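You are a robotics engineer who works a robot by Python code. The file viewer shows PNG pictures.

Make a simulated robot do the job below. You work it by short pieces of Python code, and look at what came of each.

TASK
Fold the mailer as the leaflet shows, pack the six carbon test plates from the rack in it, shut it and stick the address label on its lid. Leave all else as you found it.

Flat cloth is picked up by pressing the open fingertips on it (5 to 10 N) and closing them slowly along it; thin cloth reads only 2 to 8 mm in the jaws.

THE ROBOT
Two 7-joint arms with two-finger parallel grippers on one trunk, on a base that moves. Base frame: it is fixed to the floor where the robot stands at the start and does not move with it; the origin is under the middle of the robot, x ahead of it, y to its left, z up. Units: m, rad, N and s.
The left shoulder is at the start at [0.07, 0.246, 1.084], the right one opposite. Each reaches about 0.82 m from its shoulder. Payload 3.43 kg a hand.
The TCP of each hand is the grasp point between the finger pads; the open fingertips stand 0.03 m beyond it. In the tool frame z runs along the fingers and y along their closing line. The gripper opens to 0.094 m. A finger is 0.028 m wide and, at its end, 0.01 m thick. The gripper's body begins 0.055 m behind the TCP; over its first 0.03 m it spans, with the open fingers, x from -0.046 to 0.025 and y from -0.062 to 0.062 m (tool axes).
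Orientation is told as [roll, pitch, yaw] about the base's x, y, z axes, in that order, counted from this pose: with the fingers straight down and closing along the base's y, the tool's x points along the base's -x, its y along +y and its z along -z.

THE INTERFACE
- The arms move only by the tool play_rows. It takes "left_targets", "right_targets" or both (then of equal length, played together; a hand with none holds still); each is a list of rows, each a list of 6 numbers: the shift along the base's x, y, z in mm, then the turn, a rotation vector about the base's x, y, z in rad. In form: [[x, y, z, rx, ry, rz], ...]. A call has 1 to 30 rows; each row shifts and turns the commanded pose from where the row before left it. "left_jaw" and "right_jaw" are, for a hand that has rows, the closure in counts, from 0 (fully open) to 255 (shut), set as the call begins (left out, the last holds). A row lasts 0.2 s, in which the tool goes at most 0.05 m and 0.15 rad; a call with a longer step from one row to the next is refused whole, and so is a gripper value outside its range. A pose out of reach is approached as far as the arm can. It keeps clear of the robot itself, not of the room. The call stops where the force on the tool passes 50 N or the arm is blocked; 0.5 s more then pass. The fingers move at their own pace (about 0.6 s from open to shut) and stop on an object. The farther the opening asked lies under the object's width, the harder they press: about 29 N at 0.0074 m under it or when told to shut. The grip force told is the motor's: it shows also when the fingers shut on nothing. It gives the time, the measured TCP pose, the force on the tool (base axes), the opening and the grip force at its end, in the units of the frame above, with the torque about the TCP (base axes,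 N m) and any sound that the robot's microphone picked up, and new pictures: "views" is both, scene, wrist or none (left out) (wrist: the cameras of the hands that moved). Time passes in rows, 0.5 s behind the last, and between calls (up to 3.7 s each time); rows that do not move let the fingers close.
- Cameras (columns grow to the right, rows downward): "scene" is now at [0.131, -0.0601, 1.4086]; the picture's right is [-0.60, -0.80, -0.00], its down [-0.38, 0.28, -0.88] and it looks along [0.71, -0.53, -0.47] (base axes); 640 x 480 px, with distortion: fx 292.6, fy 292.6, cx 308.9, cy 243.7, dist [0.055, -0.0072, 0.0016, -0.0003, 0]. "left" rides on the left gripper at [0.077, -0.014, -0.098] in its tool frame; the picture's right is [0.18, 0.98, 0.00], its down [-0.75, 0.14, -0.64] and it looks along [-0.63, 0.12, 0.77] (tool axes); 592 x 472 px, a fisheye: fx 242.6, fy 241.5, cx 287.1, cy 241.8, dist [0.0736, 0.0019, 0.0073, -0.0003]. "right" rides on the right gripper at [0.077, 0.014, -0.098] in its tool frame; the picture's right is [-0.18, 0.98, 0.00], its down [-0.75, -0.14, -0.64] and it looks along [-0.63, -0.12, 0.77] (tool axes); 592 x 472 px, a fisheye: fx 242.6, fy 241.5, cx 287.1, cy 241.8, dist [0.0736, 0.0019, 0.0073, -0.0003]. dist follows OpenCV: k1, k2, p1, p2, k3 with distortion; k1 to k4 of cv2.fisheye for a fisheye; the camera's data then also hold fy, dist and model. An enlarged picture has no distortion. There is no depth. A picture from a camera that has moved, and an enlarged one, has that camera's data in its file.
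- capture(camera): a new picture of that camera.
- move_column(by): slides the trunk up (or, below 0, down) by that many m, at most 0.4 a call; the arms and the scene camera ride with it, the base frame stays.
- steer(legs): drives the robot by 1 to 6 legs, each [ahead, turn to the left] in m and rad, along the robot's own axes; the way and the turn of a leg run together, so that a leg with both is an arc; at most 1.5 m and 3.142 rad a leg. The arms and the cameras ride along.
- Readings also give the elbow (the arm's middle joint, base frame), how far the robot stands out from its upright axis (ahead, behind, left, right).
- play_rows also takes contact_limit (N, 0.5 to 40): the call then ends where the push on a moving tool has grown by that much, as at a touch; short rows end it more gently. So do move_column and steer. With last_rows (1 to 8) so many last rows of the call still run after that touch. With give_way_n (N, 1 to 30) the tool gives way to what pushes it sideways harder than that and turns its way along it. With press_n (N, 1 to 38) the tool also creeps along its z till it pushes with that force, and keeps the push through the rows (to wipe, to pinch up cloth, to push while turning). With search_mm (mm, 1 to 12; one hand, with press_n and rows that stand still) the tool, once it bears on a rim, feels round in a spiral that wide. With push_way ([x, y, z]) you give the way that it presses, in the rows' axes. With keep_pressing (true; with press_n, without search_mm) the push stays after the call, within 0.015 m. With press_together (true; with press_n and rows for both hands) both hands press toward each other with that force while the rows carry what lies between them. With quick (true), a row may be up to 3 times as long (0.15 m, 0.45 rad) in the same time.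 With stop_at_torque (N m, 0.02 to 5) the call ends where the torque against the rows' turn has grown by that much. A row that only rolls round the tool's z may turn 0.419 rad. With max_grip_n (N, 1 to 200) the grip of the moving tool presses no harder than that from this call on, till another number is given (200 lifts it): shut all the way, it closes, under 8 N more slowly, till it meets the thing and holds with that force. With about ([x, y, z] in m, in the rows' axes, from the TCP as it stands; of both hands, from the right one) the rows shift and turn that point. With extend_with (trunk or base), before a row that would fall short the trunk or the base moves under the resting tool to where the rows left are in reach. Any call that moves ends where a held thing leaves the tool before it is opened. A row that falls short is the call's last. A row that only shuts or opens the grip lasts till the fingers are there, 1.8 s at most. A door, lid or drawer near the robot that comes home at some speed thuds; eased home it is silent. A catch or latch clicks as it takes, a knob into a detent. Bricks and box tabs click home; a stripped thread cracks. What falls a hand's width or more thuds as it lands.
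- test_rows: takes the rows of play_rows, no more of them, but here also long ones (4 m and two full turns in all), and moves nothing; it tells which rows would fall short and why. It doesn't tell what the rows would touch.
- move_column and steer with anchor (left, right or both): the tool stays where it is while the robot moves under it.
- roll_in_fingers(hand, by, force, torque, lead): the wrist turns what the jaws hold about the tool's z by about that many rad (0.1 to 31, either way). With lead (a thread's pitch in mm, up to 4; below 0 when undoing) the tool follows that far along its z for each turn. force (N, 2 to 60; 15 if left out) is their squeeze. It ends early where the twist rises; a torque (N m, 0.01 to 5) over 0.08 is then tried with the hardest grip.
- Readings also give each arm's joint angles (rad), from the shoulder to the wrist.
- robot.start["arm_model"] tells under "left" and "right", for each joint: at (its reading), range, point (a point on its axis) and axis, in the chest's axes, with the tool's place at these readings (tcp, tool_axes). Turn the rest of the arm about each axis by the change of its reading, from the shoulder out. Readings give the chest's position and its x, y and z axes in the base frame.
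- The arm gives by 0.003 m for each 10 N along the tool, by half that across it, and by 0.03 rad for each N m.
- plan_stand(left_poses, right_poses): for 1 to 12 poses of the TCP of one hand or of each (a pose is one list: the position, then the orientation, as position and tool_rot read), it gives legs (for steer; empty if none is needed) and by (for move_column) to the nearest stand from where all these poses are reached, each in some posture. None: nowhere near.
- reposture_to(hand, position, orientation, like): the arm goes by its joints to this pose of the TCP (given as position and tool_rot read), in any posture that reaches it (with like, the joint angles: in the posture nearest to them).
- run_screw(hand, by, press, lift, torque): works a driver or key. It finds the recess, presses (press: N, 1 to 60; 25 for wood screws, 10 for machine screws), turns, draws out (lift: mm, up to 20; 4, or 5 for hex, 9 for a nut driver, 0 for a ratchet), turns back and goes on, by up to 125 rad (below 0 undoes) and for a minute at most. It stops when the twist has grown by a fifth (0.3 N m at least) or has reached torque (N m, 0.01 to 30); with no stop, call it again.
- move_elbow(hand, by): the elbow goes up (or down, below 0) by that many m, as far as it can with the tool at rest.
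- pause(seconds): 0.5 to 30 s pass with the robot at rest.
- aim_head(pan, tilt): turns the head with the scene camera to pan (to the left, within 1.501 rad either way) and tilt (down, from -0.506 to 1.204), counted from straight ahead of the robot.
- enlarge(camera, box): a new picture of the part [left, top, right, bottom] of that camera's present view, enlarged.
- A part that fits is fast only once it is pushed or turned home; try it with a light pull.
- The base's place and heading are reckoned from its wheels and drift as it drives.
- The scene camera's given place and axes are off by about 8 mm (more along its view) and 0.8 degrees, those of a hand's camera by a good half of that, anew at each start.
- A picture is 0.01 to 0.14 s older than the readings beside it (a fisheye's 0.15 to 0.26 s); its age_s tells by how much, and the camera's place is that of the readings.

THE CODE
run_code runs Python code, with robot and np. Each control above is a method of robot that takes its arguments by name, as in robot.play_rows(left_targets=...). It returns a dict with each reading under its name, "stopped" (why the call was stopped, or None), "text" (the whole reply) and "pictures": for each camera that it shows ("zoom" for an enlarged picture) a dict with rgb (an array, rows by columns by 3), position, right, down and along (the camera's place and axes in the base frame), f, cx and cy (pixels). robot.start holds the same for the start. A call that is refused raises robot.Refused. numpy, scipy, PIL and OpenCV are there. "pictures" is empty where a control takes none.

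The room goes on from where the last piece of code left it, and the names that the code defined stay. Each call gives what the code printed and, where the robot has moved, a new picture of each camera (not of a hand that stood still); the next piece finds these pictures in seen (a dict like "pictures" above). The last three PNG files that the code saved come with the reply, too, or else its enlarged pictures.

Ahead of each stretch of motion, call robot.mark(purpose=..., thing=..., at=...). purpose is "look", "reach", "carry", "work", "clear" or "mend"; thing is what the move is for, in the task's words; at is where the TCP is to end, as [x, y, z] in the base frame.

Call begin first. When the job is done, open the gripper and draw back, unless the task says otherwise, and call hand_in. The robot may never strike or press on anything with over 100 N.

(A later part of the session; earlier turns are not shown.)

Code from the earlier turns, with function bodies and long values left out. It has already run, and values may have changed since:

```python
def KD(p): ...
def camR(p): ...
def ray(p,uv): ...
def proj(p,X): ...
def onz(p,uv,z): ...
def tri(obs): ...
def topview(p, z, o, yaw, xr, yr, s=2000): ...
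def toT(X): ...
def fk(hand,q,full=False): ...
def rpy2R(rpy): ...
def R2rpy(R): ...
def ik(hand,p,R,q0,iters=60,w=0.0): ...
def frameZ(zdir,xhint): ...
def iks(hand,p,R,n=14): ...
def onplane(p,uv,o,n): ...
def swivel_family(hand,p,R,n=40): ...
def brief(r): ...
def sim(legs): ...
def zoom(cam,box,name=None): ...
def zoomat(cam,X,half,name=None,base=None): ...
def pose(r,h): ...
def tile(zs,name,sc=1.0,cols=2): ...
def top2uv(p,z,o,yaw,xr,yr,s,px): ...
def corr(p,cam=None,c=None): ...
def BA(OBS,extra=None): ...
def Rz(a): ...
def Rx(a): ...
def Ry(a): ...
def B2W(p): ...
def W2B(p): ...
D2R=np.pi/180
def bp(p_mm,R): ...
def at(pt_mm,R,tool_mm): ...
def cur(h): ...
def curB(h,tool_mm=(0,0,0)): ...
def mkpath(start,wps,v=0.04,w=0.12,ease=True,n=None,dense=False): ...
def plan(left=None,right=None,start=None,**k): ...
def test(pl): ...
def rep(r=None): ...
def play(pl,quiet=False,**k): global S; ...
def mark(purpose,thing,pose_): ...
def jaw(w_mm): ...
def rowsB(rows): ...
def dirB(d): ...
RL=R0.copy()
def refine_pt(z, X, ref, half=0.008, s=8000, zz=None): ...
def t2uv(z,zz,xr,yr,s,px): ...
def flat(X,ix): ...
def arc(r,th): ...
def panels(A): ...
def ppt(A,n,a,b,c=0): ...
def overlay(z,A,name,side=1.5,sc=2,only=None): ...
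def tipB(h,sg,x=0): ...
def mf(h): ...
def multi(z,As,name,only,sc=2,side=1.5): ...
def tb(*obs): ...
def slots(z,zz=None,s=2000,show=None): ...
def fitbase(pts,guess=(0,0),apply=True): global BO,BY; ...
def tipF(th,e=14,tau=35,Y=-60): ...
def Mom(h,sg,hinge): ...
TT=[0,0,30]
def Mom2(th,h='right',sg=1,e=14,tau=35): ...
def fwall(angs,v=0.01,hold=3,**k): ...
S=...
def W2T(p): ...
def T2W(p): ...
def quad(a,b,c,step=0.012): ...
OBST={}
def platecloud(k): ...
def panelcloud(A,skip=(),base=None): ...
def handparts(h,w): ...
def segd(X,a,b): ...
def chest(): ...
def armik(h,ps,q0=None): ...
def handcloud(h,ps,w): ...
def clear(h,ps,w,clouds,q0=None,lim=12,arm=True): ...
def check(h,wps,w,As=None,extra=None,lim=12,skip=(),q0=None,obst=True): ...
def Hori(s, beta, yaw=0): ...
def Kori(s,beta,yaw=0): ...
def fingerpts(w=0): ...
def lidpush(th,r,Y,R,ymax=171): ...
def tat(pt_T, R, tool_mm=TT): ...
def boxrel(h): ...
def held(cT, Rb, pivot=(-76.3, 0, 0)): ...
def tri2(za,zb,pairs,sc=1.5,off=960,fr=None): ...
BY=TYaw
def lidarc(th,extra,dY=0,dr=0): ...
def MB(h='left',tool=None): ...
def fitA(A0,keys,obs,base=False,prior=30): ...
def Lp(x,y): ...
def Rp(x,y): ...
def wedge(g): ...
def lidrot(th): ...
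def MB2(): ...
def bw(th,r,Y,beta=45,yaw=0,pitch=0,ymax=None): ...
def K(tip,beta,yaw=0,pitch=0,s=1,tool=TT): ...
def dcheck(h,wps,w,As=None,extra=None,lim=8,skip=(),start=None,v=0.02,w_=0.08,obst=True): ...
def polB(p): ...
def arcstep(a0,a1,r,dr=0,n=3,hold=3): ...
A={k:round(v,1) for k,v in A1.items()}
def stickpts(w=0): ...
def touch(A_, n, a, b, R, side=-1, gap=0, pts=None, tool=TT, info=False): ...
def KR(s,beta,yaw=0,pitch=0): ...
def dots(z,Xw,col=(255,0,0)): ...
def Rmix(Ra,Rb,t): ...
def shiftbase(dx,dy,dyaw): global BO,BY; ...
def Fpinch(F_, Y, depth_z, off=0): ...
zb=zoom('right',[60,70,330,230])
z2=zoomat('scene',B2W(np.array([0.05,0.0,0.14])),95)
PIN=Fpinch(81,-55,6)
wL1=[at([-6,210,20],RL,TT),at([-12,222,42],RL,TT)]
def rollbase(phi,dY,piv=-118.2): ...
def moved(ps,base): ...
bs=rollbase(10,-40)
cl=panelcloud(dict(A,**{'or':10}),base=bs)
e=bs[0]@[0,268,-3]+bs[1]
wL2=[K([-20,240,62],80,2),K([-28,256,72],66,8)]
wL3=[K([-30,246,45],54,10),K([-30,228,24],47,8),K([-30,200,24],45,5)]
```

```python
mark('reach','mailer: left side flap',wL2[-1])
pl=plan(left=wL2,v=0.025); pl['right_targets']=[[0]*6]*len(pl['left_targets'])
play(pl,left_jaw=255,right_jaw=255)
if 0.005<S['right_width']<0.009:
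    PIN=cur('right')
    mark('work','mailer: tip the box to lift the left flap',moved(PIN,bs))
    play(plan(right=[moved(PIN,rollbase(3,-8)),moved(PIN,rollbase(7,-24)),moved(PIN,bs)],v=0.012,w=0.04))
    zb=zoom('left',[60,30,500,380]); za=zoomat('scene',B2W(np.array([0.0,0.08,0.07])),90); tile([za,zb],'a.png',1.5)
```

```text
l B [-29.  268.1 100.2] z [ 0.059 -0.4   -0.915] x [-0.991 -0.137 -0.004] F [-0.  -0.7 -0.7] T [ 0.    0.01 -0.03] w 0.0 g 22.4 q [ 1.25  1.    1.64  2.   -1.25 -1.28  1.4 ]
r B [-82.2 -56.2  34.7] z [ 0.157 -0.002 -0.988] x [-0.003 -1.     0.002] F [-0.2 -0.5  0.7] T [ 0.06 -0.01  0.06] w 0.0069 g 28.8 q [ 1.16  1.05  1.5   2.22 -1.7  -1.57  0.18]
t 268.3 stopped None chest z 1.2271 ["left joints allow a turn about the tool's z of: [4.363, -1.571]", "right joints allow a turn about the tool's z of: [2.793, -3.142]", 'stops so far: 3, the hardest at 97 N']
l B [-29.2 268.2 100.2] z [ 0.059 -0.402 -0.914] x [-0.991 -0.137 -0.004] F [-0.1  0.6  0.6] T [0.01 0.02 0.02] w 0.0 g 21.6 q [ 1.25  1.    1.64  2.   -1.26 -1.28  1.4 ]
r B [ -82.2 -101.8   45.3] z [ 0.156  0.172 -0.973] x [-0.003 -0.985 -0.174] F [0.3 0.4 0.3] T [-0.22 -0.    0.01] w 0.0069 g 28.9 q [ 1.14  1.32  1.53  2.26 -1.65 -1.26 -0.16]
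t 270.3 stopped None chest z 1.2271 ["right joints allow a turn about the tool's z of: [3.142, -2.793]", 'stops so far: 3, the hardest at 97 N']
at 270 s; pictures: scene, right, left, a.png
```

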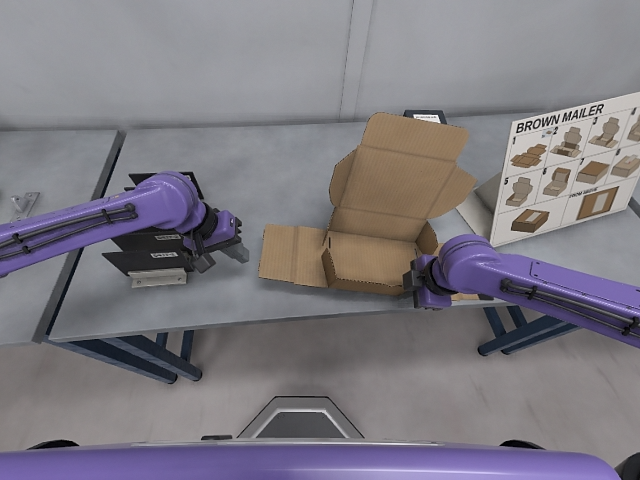

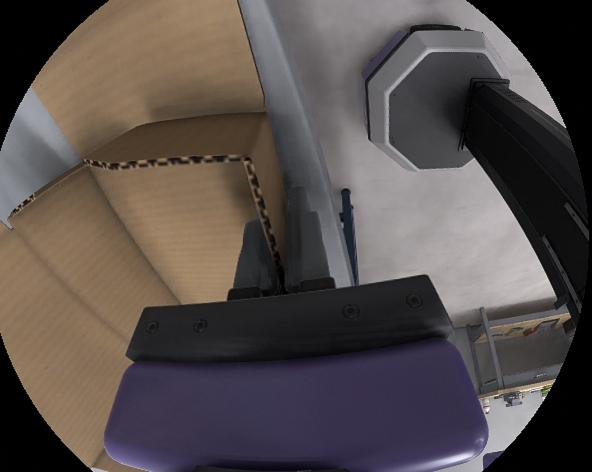

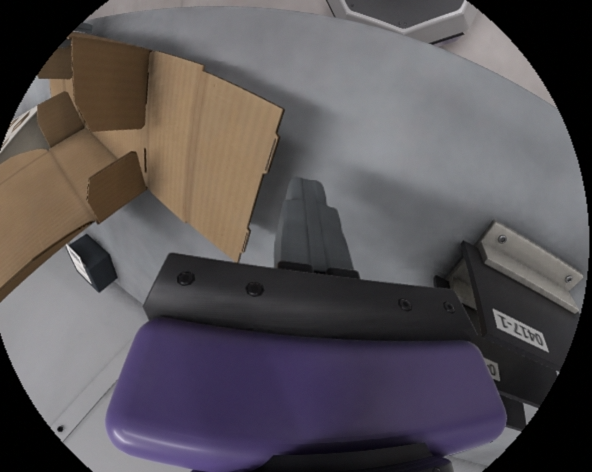

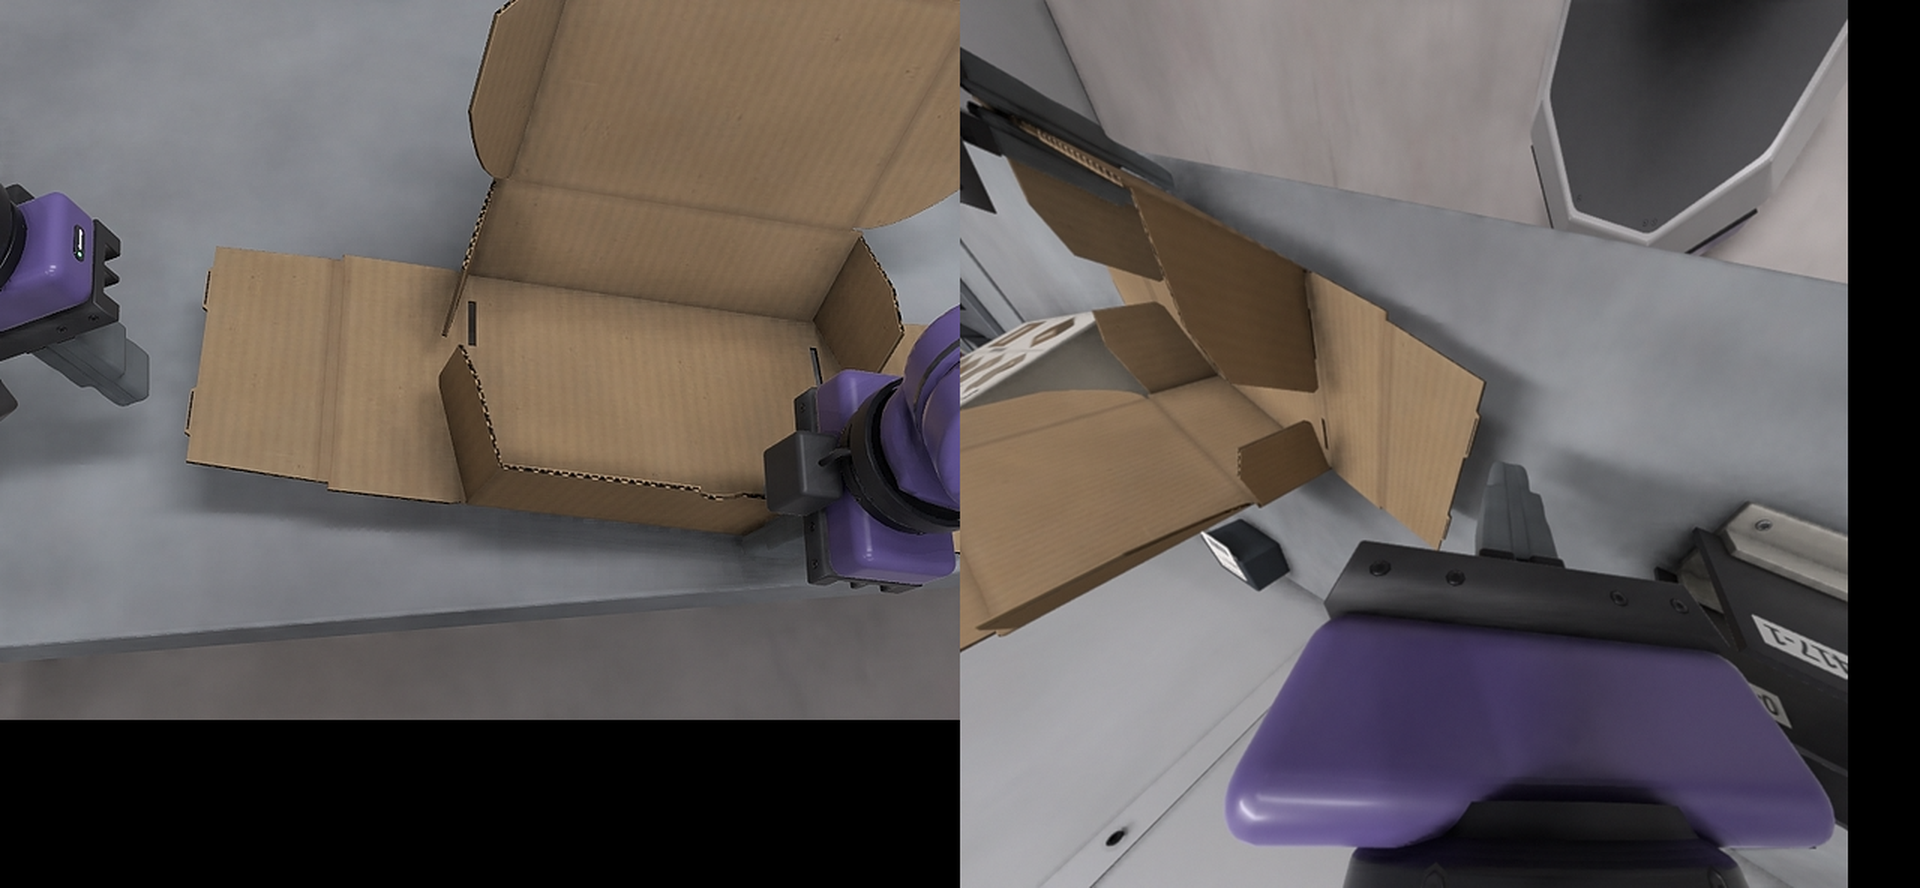

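```python
X=tri2(za,zb,[((187,462),(1485,381)),((217,246),(1438,549)),((329,489),(1386,311)),((500,466),(1129,188))])
print('model',np.round([bs[0]@p+bs[1] for p in np.array([[-70.5,268.1,-1.5],[70.5,268.1,-1.5],[-77.3,191,-1.5],ppt(A,'F',-72.6,115)])],1))
```

```text
[-71.9 223.9  63.3] err 0.3
[ 72.2 223.5  61. ] err 1.0
[-78.4 147.8  50. ] err 0.3
[-87.5  60.6 106.1] err 0.0
model [[-70.5 222.   65.6]
 [ 70.5 222.   65.6]
 [-77.3 146.   52.2]
 [-87.7  58.7 109.6]]
at 270 s; pictures: none, as the robot has not moved
```

```python
RDOWN=[moved(PIN,rollbase(5,-40)),moved(PIN,rollbase(0,-40))]
shiftbase(0,-38.7,0)
wL3=[K([-30,285,45],54,10),K([-30,267,25],47,8),K([-30,240,24],45,5)]
sqs=[(24,8,45,3),(40,8,45,0),(56,7,46,0),(72,6,50,0),(88,6,57,0)]
def Aside(s,c1,c2,c3,**k): 
    n='l' if s>0 else 'r'; return dict(A,**{'o'+n:c1,'s'+n:c2,'i'+n:c3},**k)
ws=[touch(Aside(1,c1,c,c),'il',-30,40,KR(1,be,ya),info=True) for c1,c,be,ya in sqs]
exR={'R':handcloud('right',RDOWN[-1],7)}
check('left',ws,0,[Aside(1,c1,c,c) for c1,c,be,ya in sqs],extra=exR,lim=25)
```

```text
il 8 tip [-30. 234.  41.] contact [-45.  71.] tool pt [ 14. -16.  -3.]
il 8 tip [-30. 212.  76.] contact [-16.  61.] tool pt [-14. -16.  12.]
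il 7 tip [-30. 186.  99.] contact [-16.  44.] tool pt [-14. -10.  30.]
il 6 tip [-30. 156. 113.] contact [-16.  46.] tool pt [-14. -10.  30.]
il 6 tip [-30. 122. 119.] contact [-16.  47.] tool pt [-14. -10.  30.]
0 ok [ 1.    0.95  1.72  1.88 -1.13 -0.91  0.9 ] fing-/il:2 tip-/il:9 fing+/il:18 tip+/il:19
1 ok [ 1.08  0.91  1.73  1.9  -1.1  -0.99  0.97] fing-/il:2 tip-/il:4 tip+/il:14 fing+/il:17
2 ok [ 1.15  0.85  1.72  1.92 -1.14 -1.02  1.11] fing-/il:3 tip-/il:3 tip+/il:11 fing+/il:18
3 ok [ 1.24  0.74  1.68  1.91 -1.2  -1.08  1.29] tip-/il:3 fing-/il:6 tip+/il:10 fing+/il:19
4 ok [ 1.34  0.58  1.61  1.85 -1.24 -1.18  1.49] tip-/il:3 fing-/il:9 tip+/il:9 fing+/il:21
at 270 s; pictures: none, as the robot has not moved
```

```python
def pad(a,n,front=0): return [[0]*6]*front+list(a)+[[0]*6]*(n-len(a)-front)
mark('reach','mailer: finger under the left side flap',wL3[-1])
play(plan(left=wL3,v=0.018),quiet=True)
pa=plan(left=[K([-30,238,28],45,4),ws[0]],right=RDOWN,v=0.012,w=0.04)
pb=plan(left=ws[1:3],start={'left':ws[0]},v=0.014,w=0.06)
L=pa['left_targets']+pb['left_targets']
mark('work','mailer: raise the left side wall',ws[2])
play({'left_targets':L+[[0]*6]*2,'right_targets':pad(pa['right_targets'],len(L)+2)}); print(mf('left'),mf('right'))
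zb=zoom('left',[60,0,500,350]); za=zoomat('scene',B2W(np.array([0.0,0.08,0.07])),80); tile([za,zb],'a.png',1.5)
```

```text
l B [-28.9 205.4 121.2] z [ 0.002 -0.693 -0.721] x [-1.     0.    -0.003] F [-0.2  1.  -2.3] T [ 0.   -0.05  0.  ] w 0.0 g 22.0 q [ 1.15  0.84  1.71  1.91 -1.13 -1.01  1.1 ]
r B [-82.3 -58.8  35.2] z [ 0.156  0.007 -0.988] x [-0.006 -1.    -0.008] F [-0.  -1.1  2.3] T [ 0.18 -0.05 -0.12] w 0.0069 g 28.8 q [ 1.17  1.19  1.48  2.24 -1.7  -1.48  0.04]
t 275.4 stopped None chest z 1.2274 ['left_mean force: [-0.08, -0.27, -1.2]', 'right_mean force: [-0.56, 0.39, 2.81]', "left joints allow a turn about the tool's z of: [4.189, -3.665]", "right joints allow a turn about the tool's z of: [2.967, -2.967]", 'stops so far: 3, the hardest at 97 N']
[ 0.04 -0.28 -1.2 ] [-0.67  0.12  2.81]
at 275 s; pictures: scene, right, left, a.png
```

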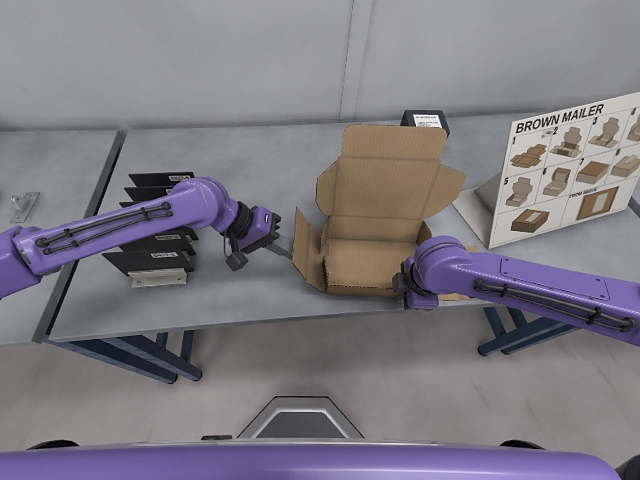

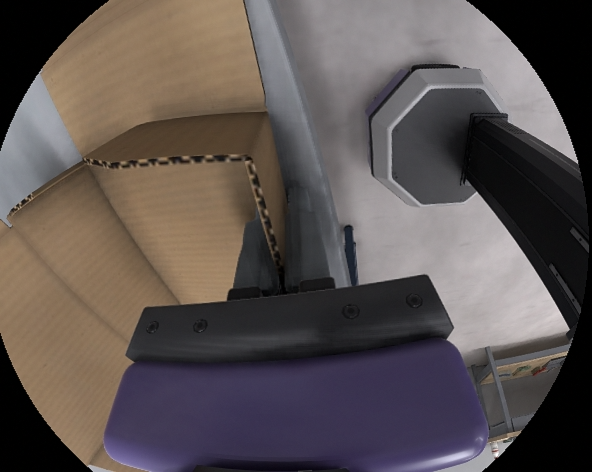

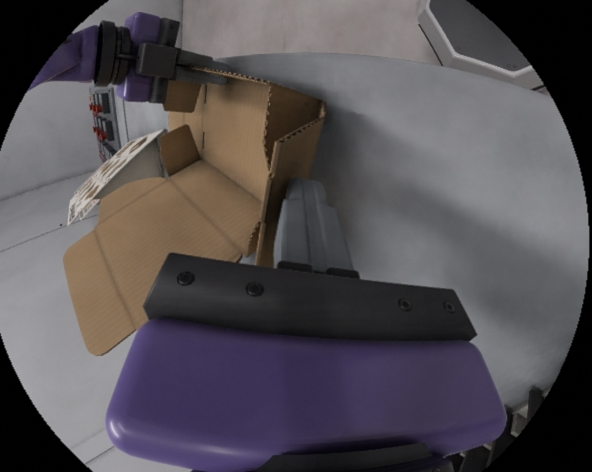

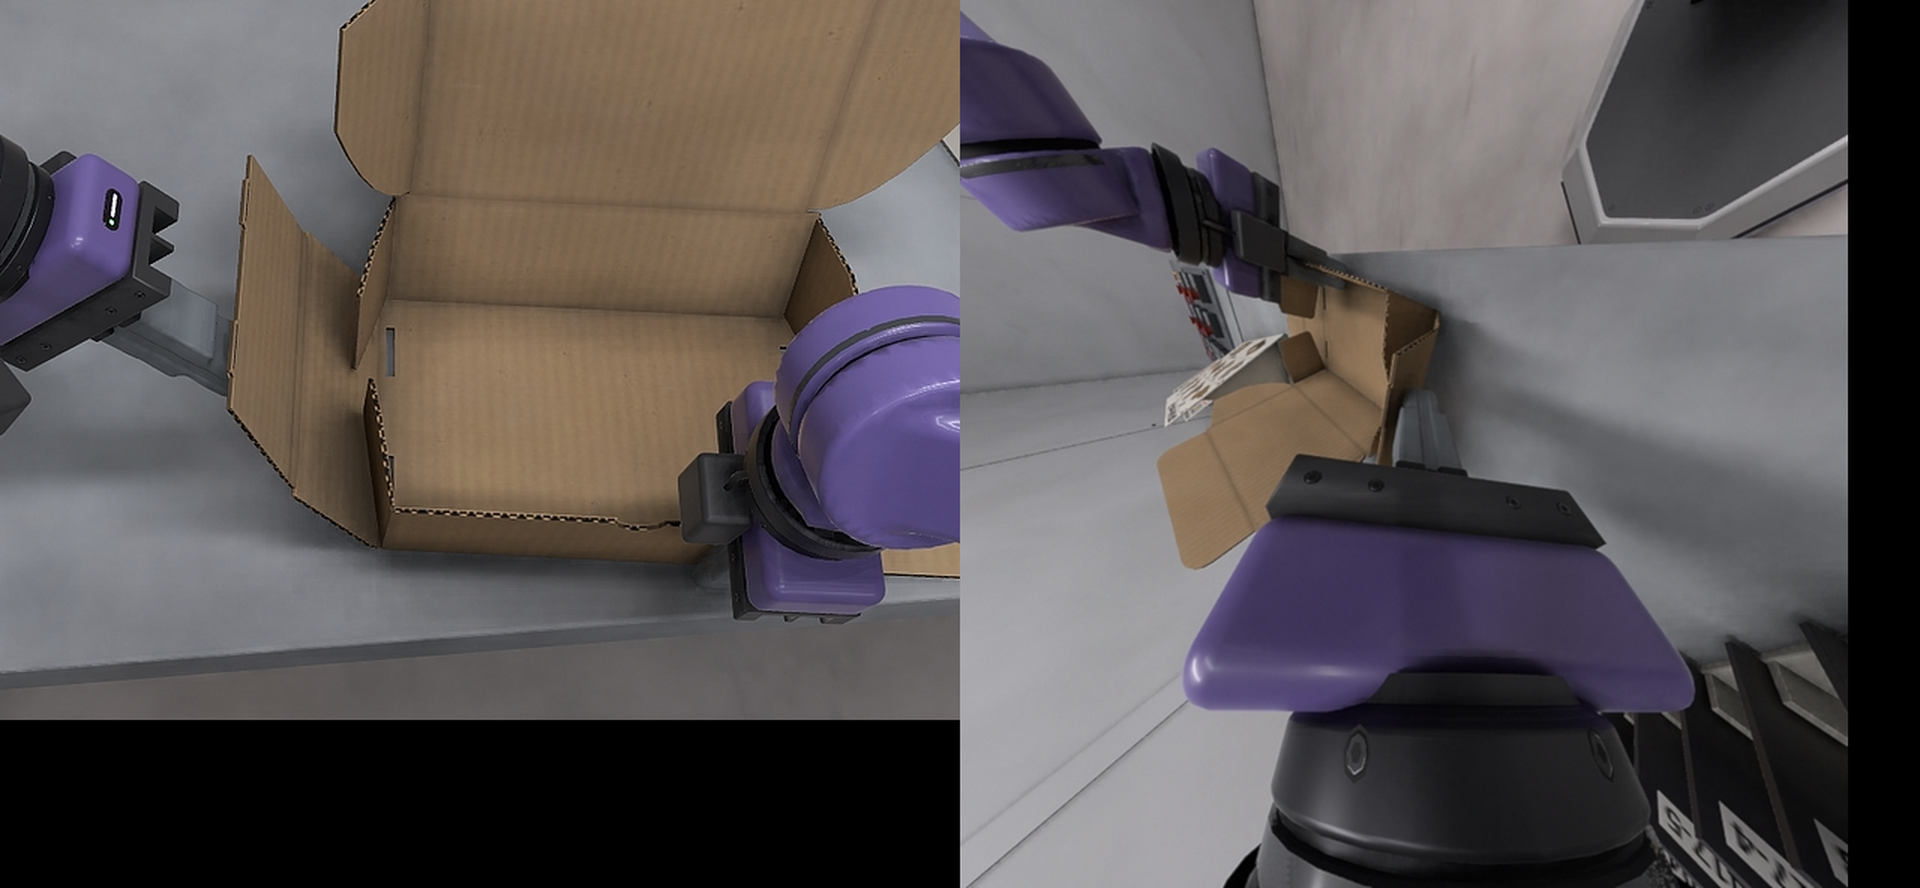

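```python
A2,x=fitA(Aside(1,56,7,7),['ol','sl','il','B','F','efl','ebl'],[(za,Lp(231,410),'il',(-70.5,70.3,0)),(za,Lp(249,156),'il',(70.5,70.3,0)),(za,Lp(294,497),'ol',(-77.3,72.8,0)),(za,Lp(304,231),'ol',(77.3,72.8,0)),
 (zb,Rp(1393,356),'il',(-70.5,70.3,0)),(zb,Rp(1437,311),'ol',(-77.3,72.8,0)),(za,Lp(396,511),'F',(-72.6,115,0)),(zb,Rp(1387,290),'F',(-72.6,115,0)),(za,Lp(394,197),'B',(72.6,115,0)),(za,Lp(819,214),'B',(72.6,-115,0)),
 (za,Lp(373,380),'efl',(-55,71.6,0)),(za,Lp(359,293),'ebl',(55,71.6,0)),(za,Lp(390,328),'base',(56,111.6,1.5)),(za,Lp(390,376),'base',(25,111.6,1.5))],base=True)
multi(za,[A2],'b.png',('B','ebl','base','F','efl','ol','sl','il','wl'))
```

```text
{'ol': 55.0, 'sl': 10.6, 'il': 2.1, 'B': 70.2, 'F': 81.3, 'efl': 82.4, 'ebl': 75.4, 'dx': -0.2, 'dy': -2.7, 'dyaw': -0.2} res mm [0.7 1.7 1.4 3.6 1.8 6.9 1.5 0.4 1.4 1.4 0.6 1.3 1.2 0.8]
at 275 s; pictures: b.png
```

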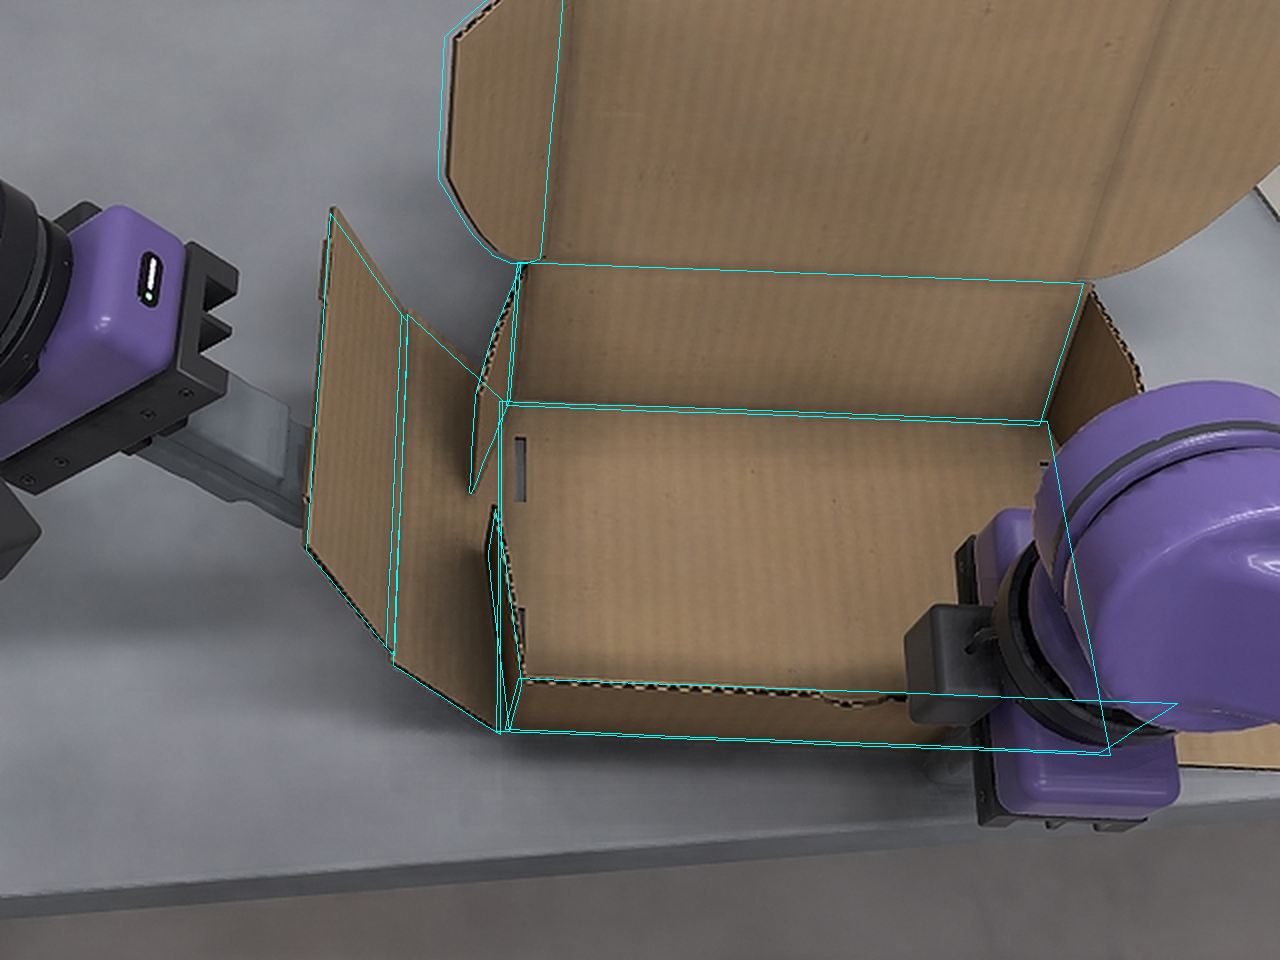

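```python
shiftbase(-0.2,-2.3,-0.2); A.update(B=70,F=81,efl=88,ebl=88)
def aboutB(ps,Rr,piv):
    p=W2B(ps[0])*1000; piv=np.array(piv,float); return bp(piv+Rr@(p-piv),Rr@Rz(-BY)@ps[1])
RUP=aboutB(cur('right'),Ry(7*D2R),[-76.3,0,-1.5])
sqs=[(72,7,5,50,40),(88,7,5,57,40),(94,20,12,68,42),(95,32,14,78,44)]
ws=[touch(Aside(1,c1,c2,c3),'il',-30,b,KR(1,be,0),info=True) for c1,c2,c3,be,b in sqs]
check('left',ws,0,[Aside(1,*s[:3]) for s in sqs],extra={'R':handcloud('right',RUP,7)},lim=25)
L=plan(left=ws,v=0.012,w=0.06)['left_targets']; Rr_=plan(right=[RUP],n=4)['right_targets']
mark('work','mailer: left side wall up, inner wall rolled inward',ws[-1])
play({'left_targets':L+[[0]*6]*2,'right_targets':pad(Rr_,len(L)+2,front=3)}); print(mf('left'),mf('right'))
zb=zoom('left',[60,0,500,350]); za=zoomat('scene',B2W(np.array([0.0,0.06,0.07])),70); tile([za,zb],'a.png',1.5)
```

```text
il 5 tip [-30. 156. 113.] contact [-16.  46.] tool pt [-14. -10.  30.]
il 5 tip [-30. 122. 119.] contact [-16.  47.] tool pt [-14. -10.  30.]
il 12 tip [-30.  91. 115.] contact [-16.  50.] tool pt [-14. -10.  30.]
il 14 tip [-30.  77. 109.] contact [-16.  53.] tool pt [-14. -10.  30.]
0 ok [ 1.24  0.73  1.67  1.9  -1.2  -1.07  1.29] tip-/il:3 fing-/il:6 tip+/il:10 fing+/il:19
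1 ok [ 1.35  0.57  1.61  1.84 -1.23 -1.18  1.49] tip-/il:3 fing-/il:9 tip+/il:9 fing+/il:21
2 ok [ 1.46  0.36  1.53  1.71 -1.2  -1.34  1.68] tip-/il:2 tip+/il:7 fing-/il:13 fing+/il:21
3 ok [ 1.54  0.19  1.47  1.58 -1.13 -1.49  1.78] tip-/il:3 tip+/il:6 fing-/il:14 fing+/il:21
l B [-30.1  86.1 138.7] z [ 0.002 -0.209 -0.978] x [-1.    -0.002 -0.002] F [-0.4  2.1  0.4] T [ 0.08  0.   -0.05] w 0.0 g 21.4 q [ 1.55  0.19  1.46  1.58 -1.12 -1.48  1.79]
r B [-77.8 -57.1  36.6] z [ 0.04   0.005 -0.999] x [-0.004 -1.    -0.005] F [ 0.8 -1.7 -0.1] T [-0.06 -0.03 -0.11] w 0.0069 g 28.9 q [ 1.21  1.14  1.49  2.15 -1.51 -1.54 -0.01]
t 278.7 stopped None chest z 1.2269 ['left_mean force: [1.37, 2.25, 0.83]', 'right_mean force: [-1.36, -2.41, 0.32]', "left joints allow a turn about the tool's z of: [4.887, -2.094]", "right joints allow a turn about the tool's z of: [2.967, -2.967]", 'stops so far: 3, the hardest at 97 N']
[0.28 2.62 0.83] [-0.2  -2.76  0.32]
at 279 s; pictures: scene, right, left, a.png
```

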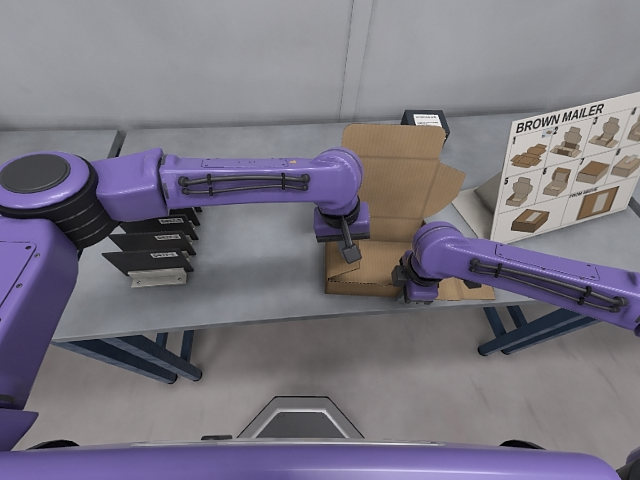

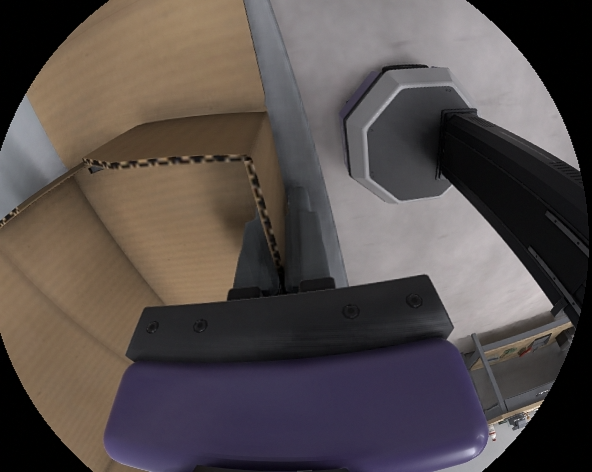

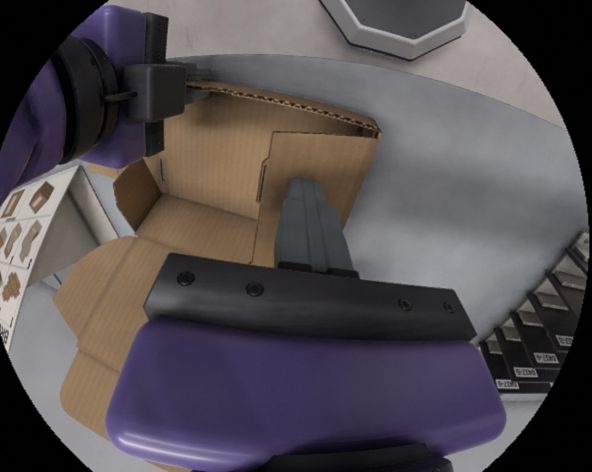

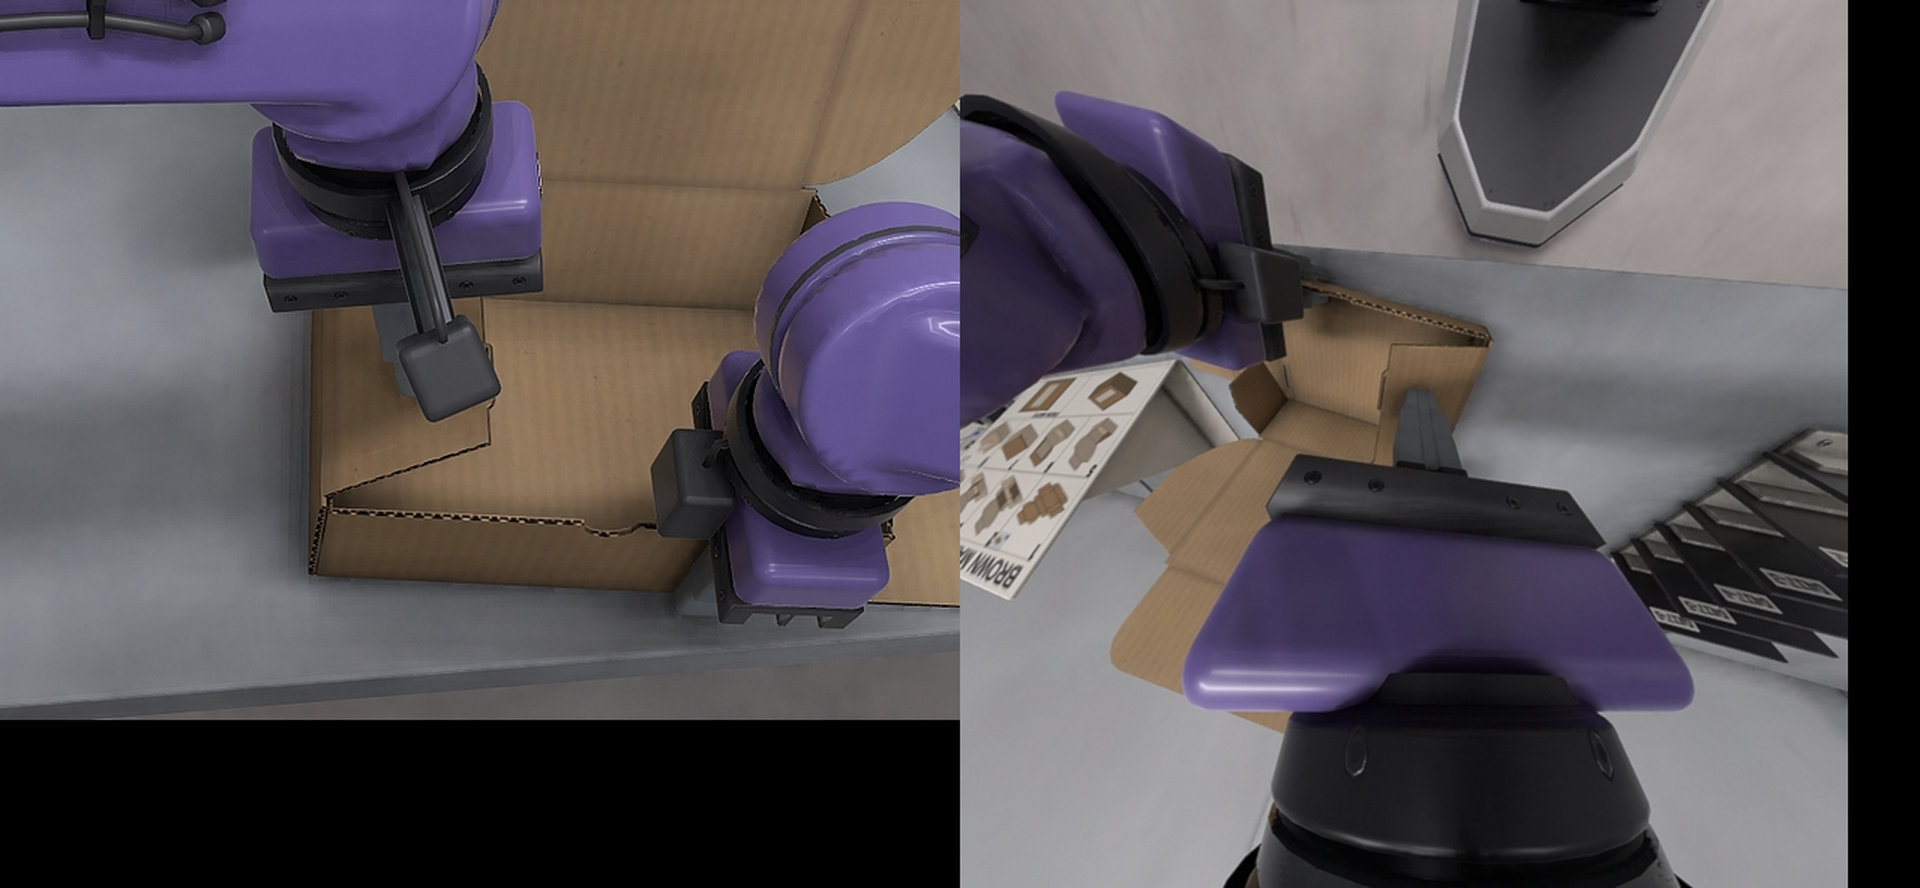

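```python
wa=[K([-30,86,98],85,0),at([-30,100,85],RL,TT)]
mark('work','mailer: roll the left inner wall over',wa[-1])
pl=plan(left=wa,v=0.01,w=0.06); pl['left_targets']+=[[0]*6]*1
play(pl); print(mf('left'),mf('right'))
if np.linalg.norm(mf('left'))<14:
    play({'left_targets':[[0]*6]*2},left_jaw=jaw(54)); print(mf('left'),mf('right'))
zb=zoom('left',[130,30,480,300]); za=zoomat('scene',B2W(np.array([0.0,0.06,0.07])),60); tile([za,zb],'a.png',1.5)
```

```text
l B [-30.4  94.7 119.7] z [-0.002 -0.013 -1.   ] x [-1.     0.002  0.002] F [ 0.4 -5.3  8.9] T [-0.25 -0.04  0.01] w 0.0 g 21.8 q [ 1.59  0.09  1.38  1.49 -1.04 -1.63  1.85]
r B [-77.6 -57.   36.2] z [ 0.039  0.002 -0.999] x [-0.002 -1.    -0.002] F [ 1.2  2.2 -1.4] T [-0.14 -0.06 -0.02] w 0.0069 g 28.5 q [ 1.19  1.14  1.51  2.16 -1.51 -1.56 -0.  ]
t 280.3 stopped None chest z 1.2263 ["left joints allow a turn about the tool's z of: [5.061, -1.745]", 'stops so far: 3, the hardest at 97 N']
[ 0.42 -5.33  8.9 ] [ 1.17  2.21 -1.4 ]
l B [-30.8  95.9 120.2] z [-0.001 -0.011 -1.   ] x [-1.     0.001  0.001] F [-0.2  2.1  2. ] T [ 0.03 -0.01 -0.01] w 0.0535 g 0.1 q [ 1.59  0.09  1.37  1.49 -1.04 -1.63  1.85]
r B [-78.5 -57.7  36.6] z [ 0.037  0.004 -0.999] x [-0.003 -1.    -0.004] F [-0.6 -2.6 -0.4] T [-0.02 -0.02 -0.08] w 0.0069 g 28.8 q [ 1.19  1.15  1.51  2.16 -1.51 -1.55 -0.01]
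t 282.1 stopped None chest z 1.2268 ['left_mean force: [0.94, 1.98, 2.29]', 'right_mean force: [-1.37, -1.87, -0.7]', "left joints allow a turn about the tool's z of: [5.061, -1.745]", 'stops so far: 3, the hardest at 97 N']
[0.   2.19 2.29] [-0.44 -2.28 -0.7 ]
at 282 s; pictures: scene, left, a.png
```

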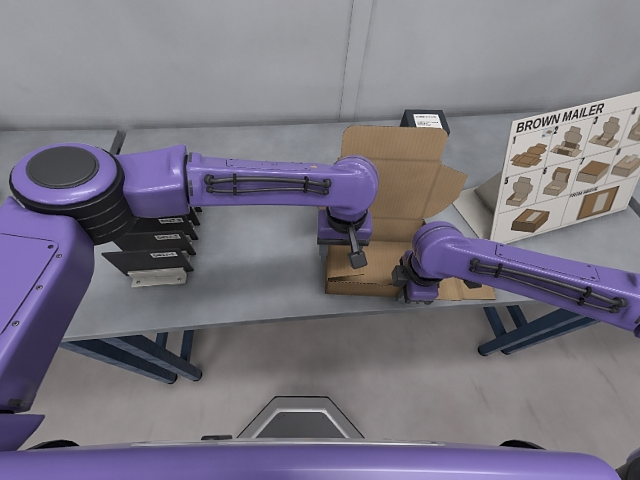

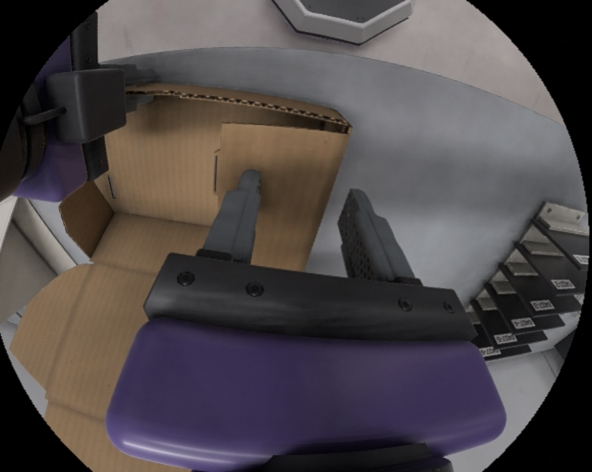

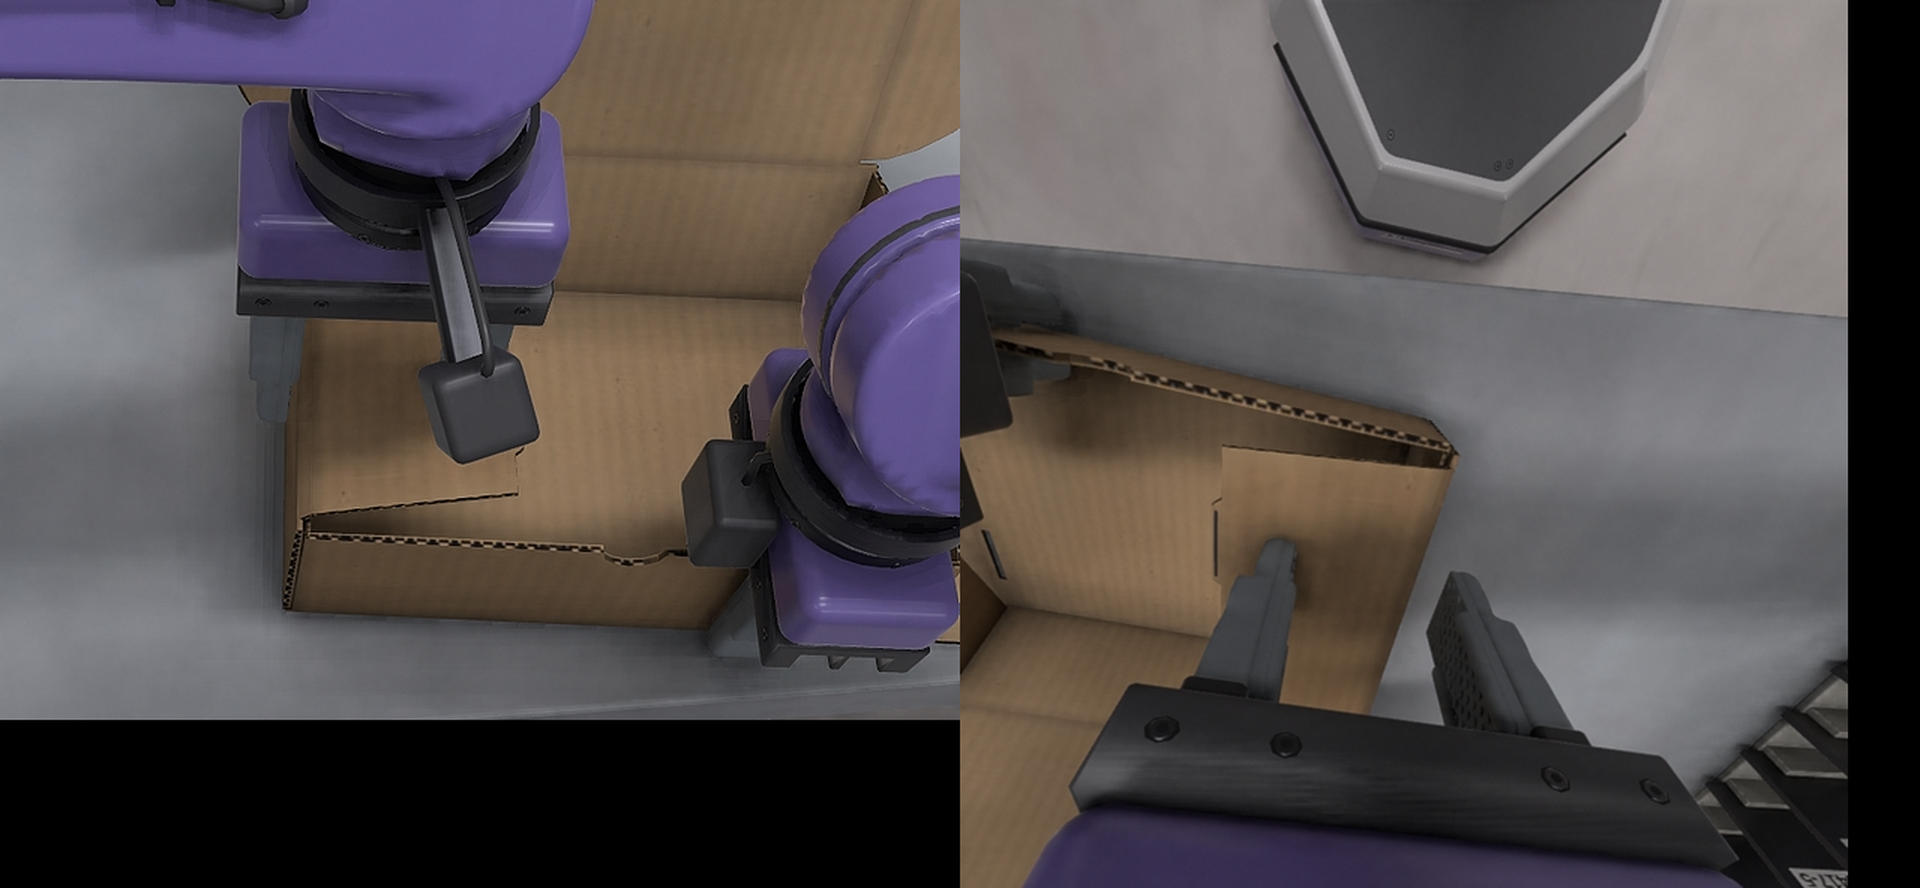

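```python
wa=[at([-30,101,80],RL,TT),at([-30,101,56],RL,TT)]
mark('work','mailer: roll the left inner wall down',wa[-1])
pl=plan(left=wa,v=0.008,w=0.06); pl['left_targets']+=[[0]*6]*2
play(pl,contact_limit=15); print(mf('left'),mf('right'))
zb=zoom('left',[130,30,480,300]); za=zoomat('scene',B2W(np.array([0.02,0.04,0.08])),75); tile([za,zb],'a.png',1.5)
```

```text
l B [-30.9  99.6 111.7] z [-0.001 -0.029 -1.   ] x [-1.     0.002  0.001] F [-1.1 -1.6  4.7] T [-0.16  0.04  0.02] w 0.0541 g 0.3 q [ 1.59  0.1   1.35  1.51 -1.06 -1.58  1.83]
r B [-77.5 -56.6  36.1] z [ 0.039  0.005 -0.999] x [-0.002 -1.    -0.005] F [ 1.   0.6 -1.5] T [-0.01 -0.05 -0.08] w 0.0069 g 29.0 q [ 1.19  1.14  1.51  2.15 -1.51 -1.55 -0.01]
t 283.5 stopped stopped in row 4 (left hand): the force on the tool changed by as much as was asked; the commanded pose now lies on the row's line, as far along as the tool got chest z 1.2266 ["left joints allow a turn about the tool's z of: [5.061, -1.745]", 'stops so far: 3, the hardest at 97 N', "stopped in row 4 (left hand): the force on the tool changed by as much as was asked; the commanded pose now lies on the row's line, as far along as the tool got"]
[-1.11 -1.63  4.7 ] [ 1.04  0.6  -1.5 ]
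at 284 s; pictures: scene, left, a.png
```

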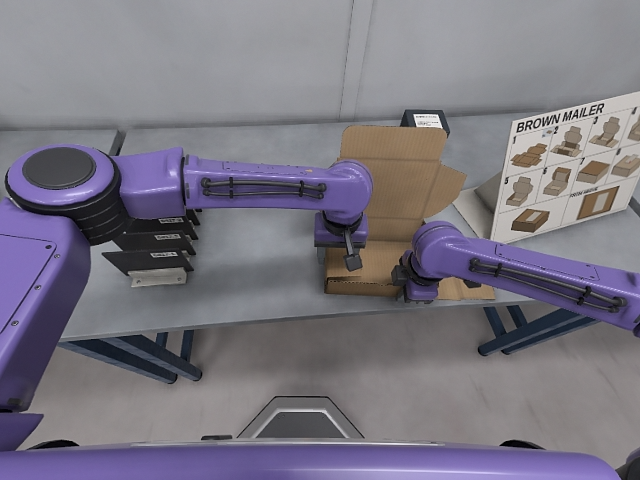

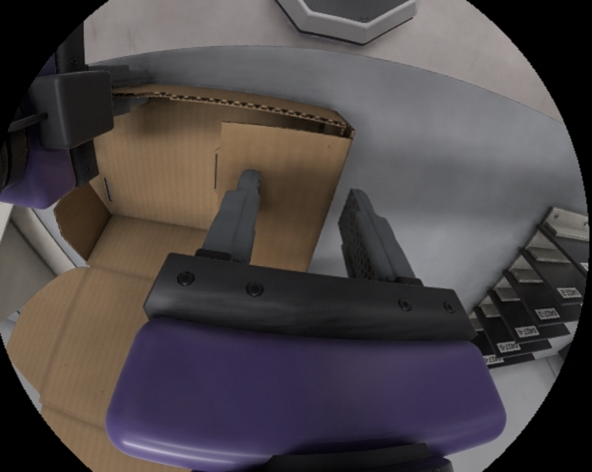

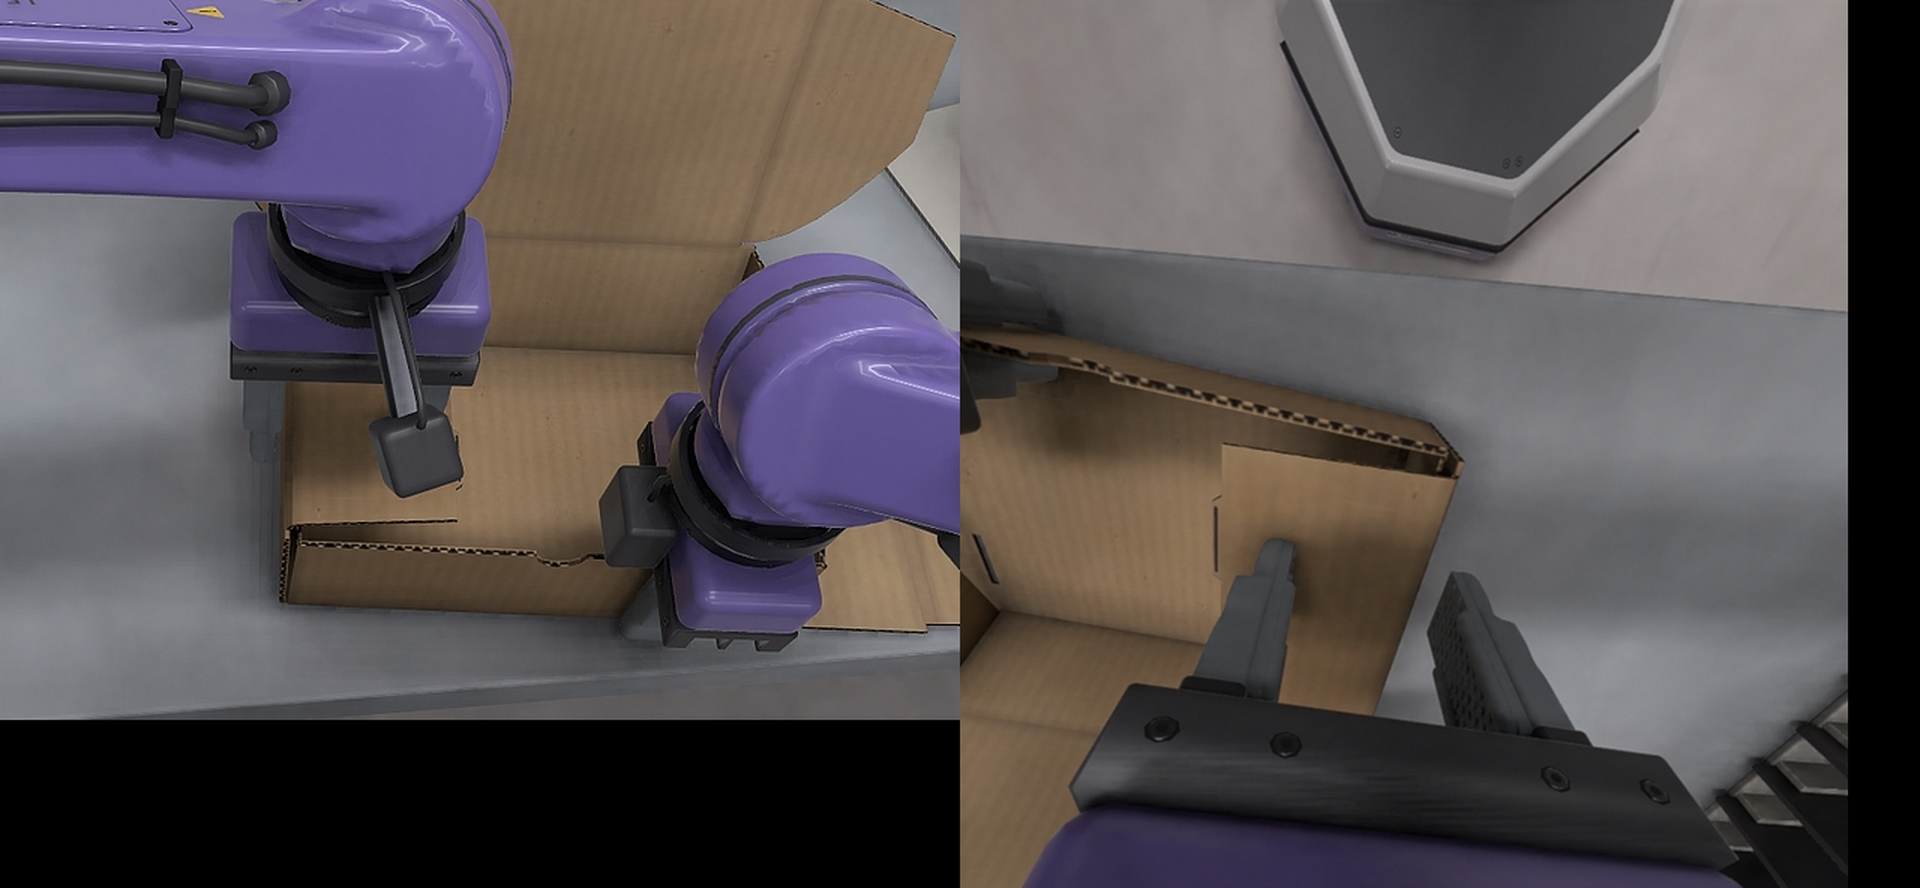

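```python
za=zoomat('scene',B2W(np.array([-0.073,0.10,0.06])),18); zb=zoomat('left',B2W(np.array([-0.073,0.11,0.07])),30); tile([za,zb],'a.png',1.5)
zc_=zoomat('scene',B2W(np.array([0.05,0.0,0.14])),95)
multi(zc_,[dict(A,B=b) for b in (68,72,76)],'c.png',('B','lid','tuck','wr'))
multi(zb,[Aside(1,90,5,80,F=88),Aside(1,90,45,37,F=88)],'b.png',('ol','sl','il','F'),side=0)
```

```text
at 284 s; pictures: a.png, c.png, b.png
```

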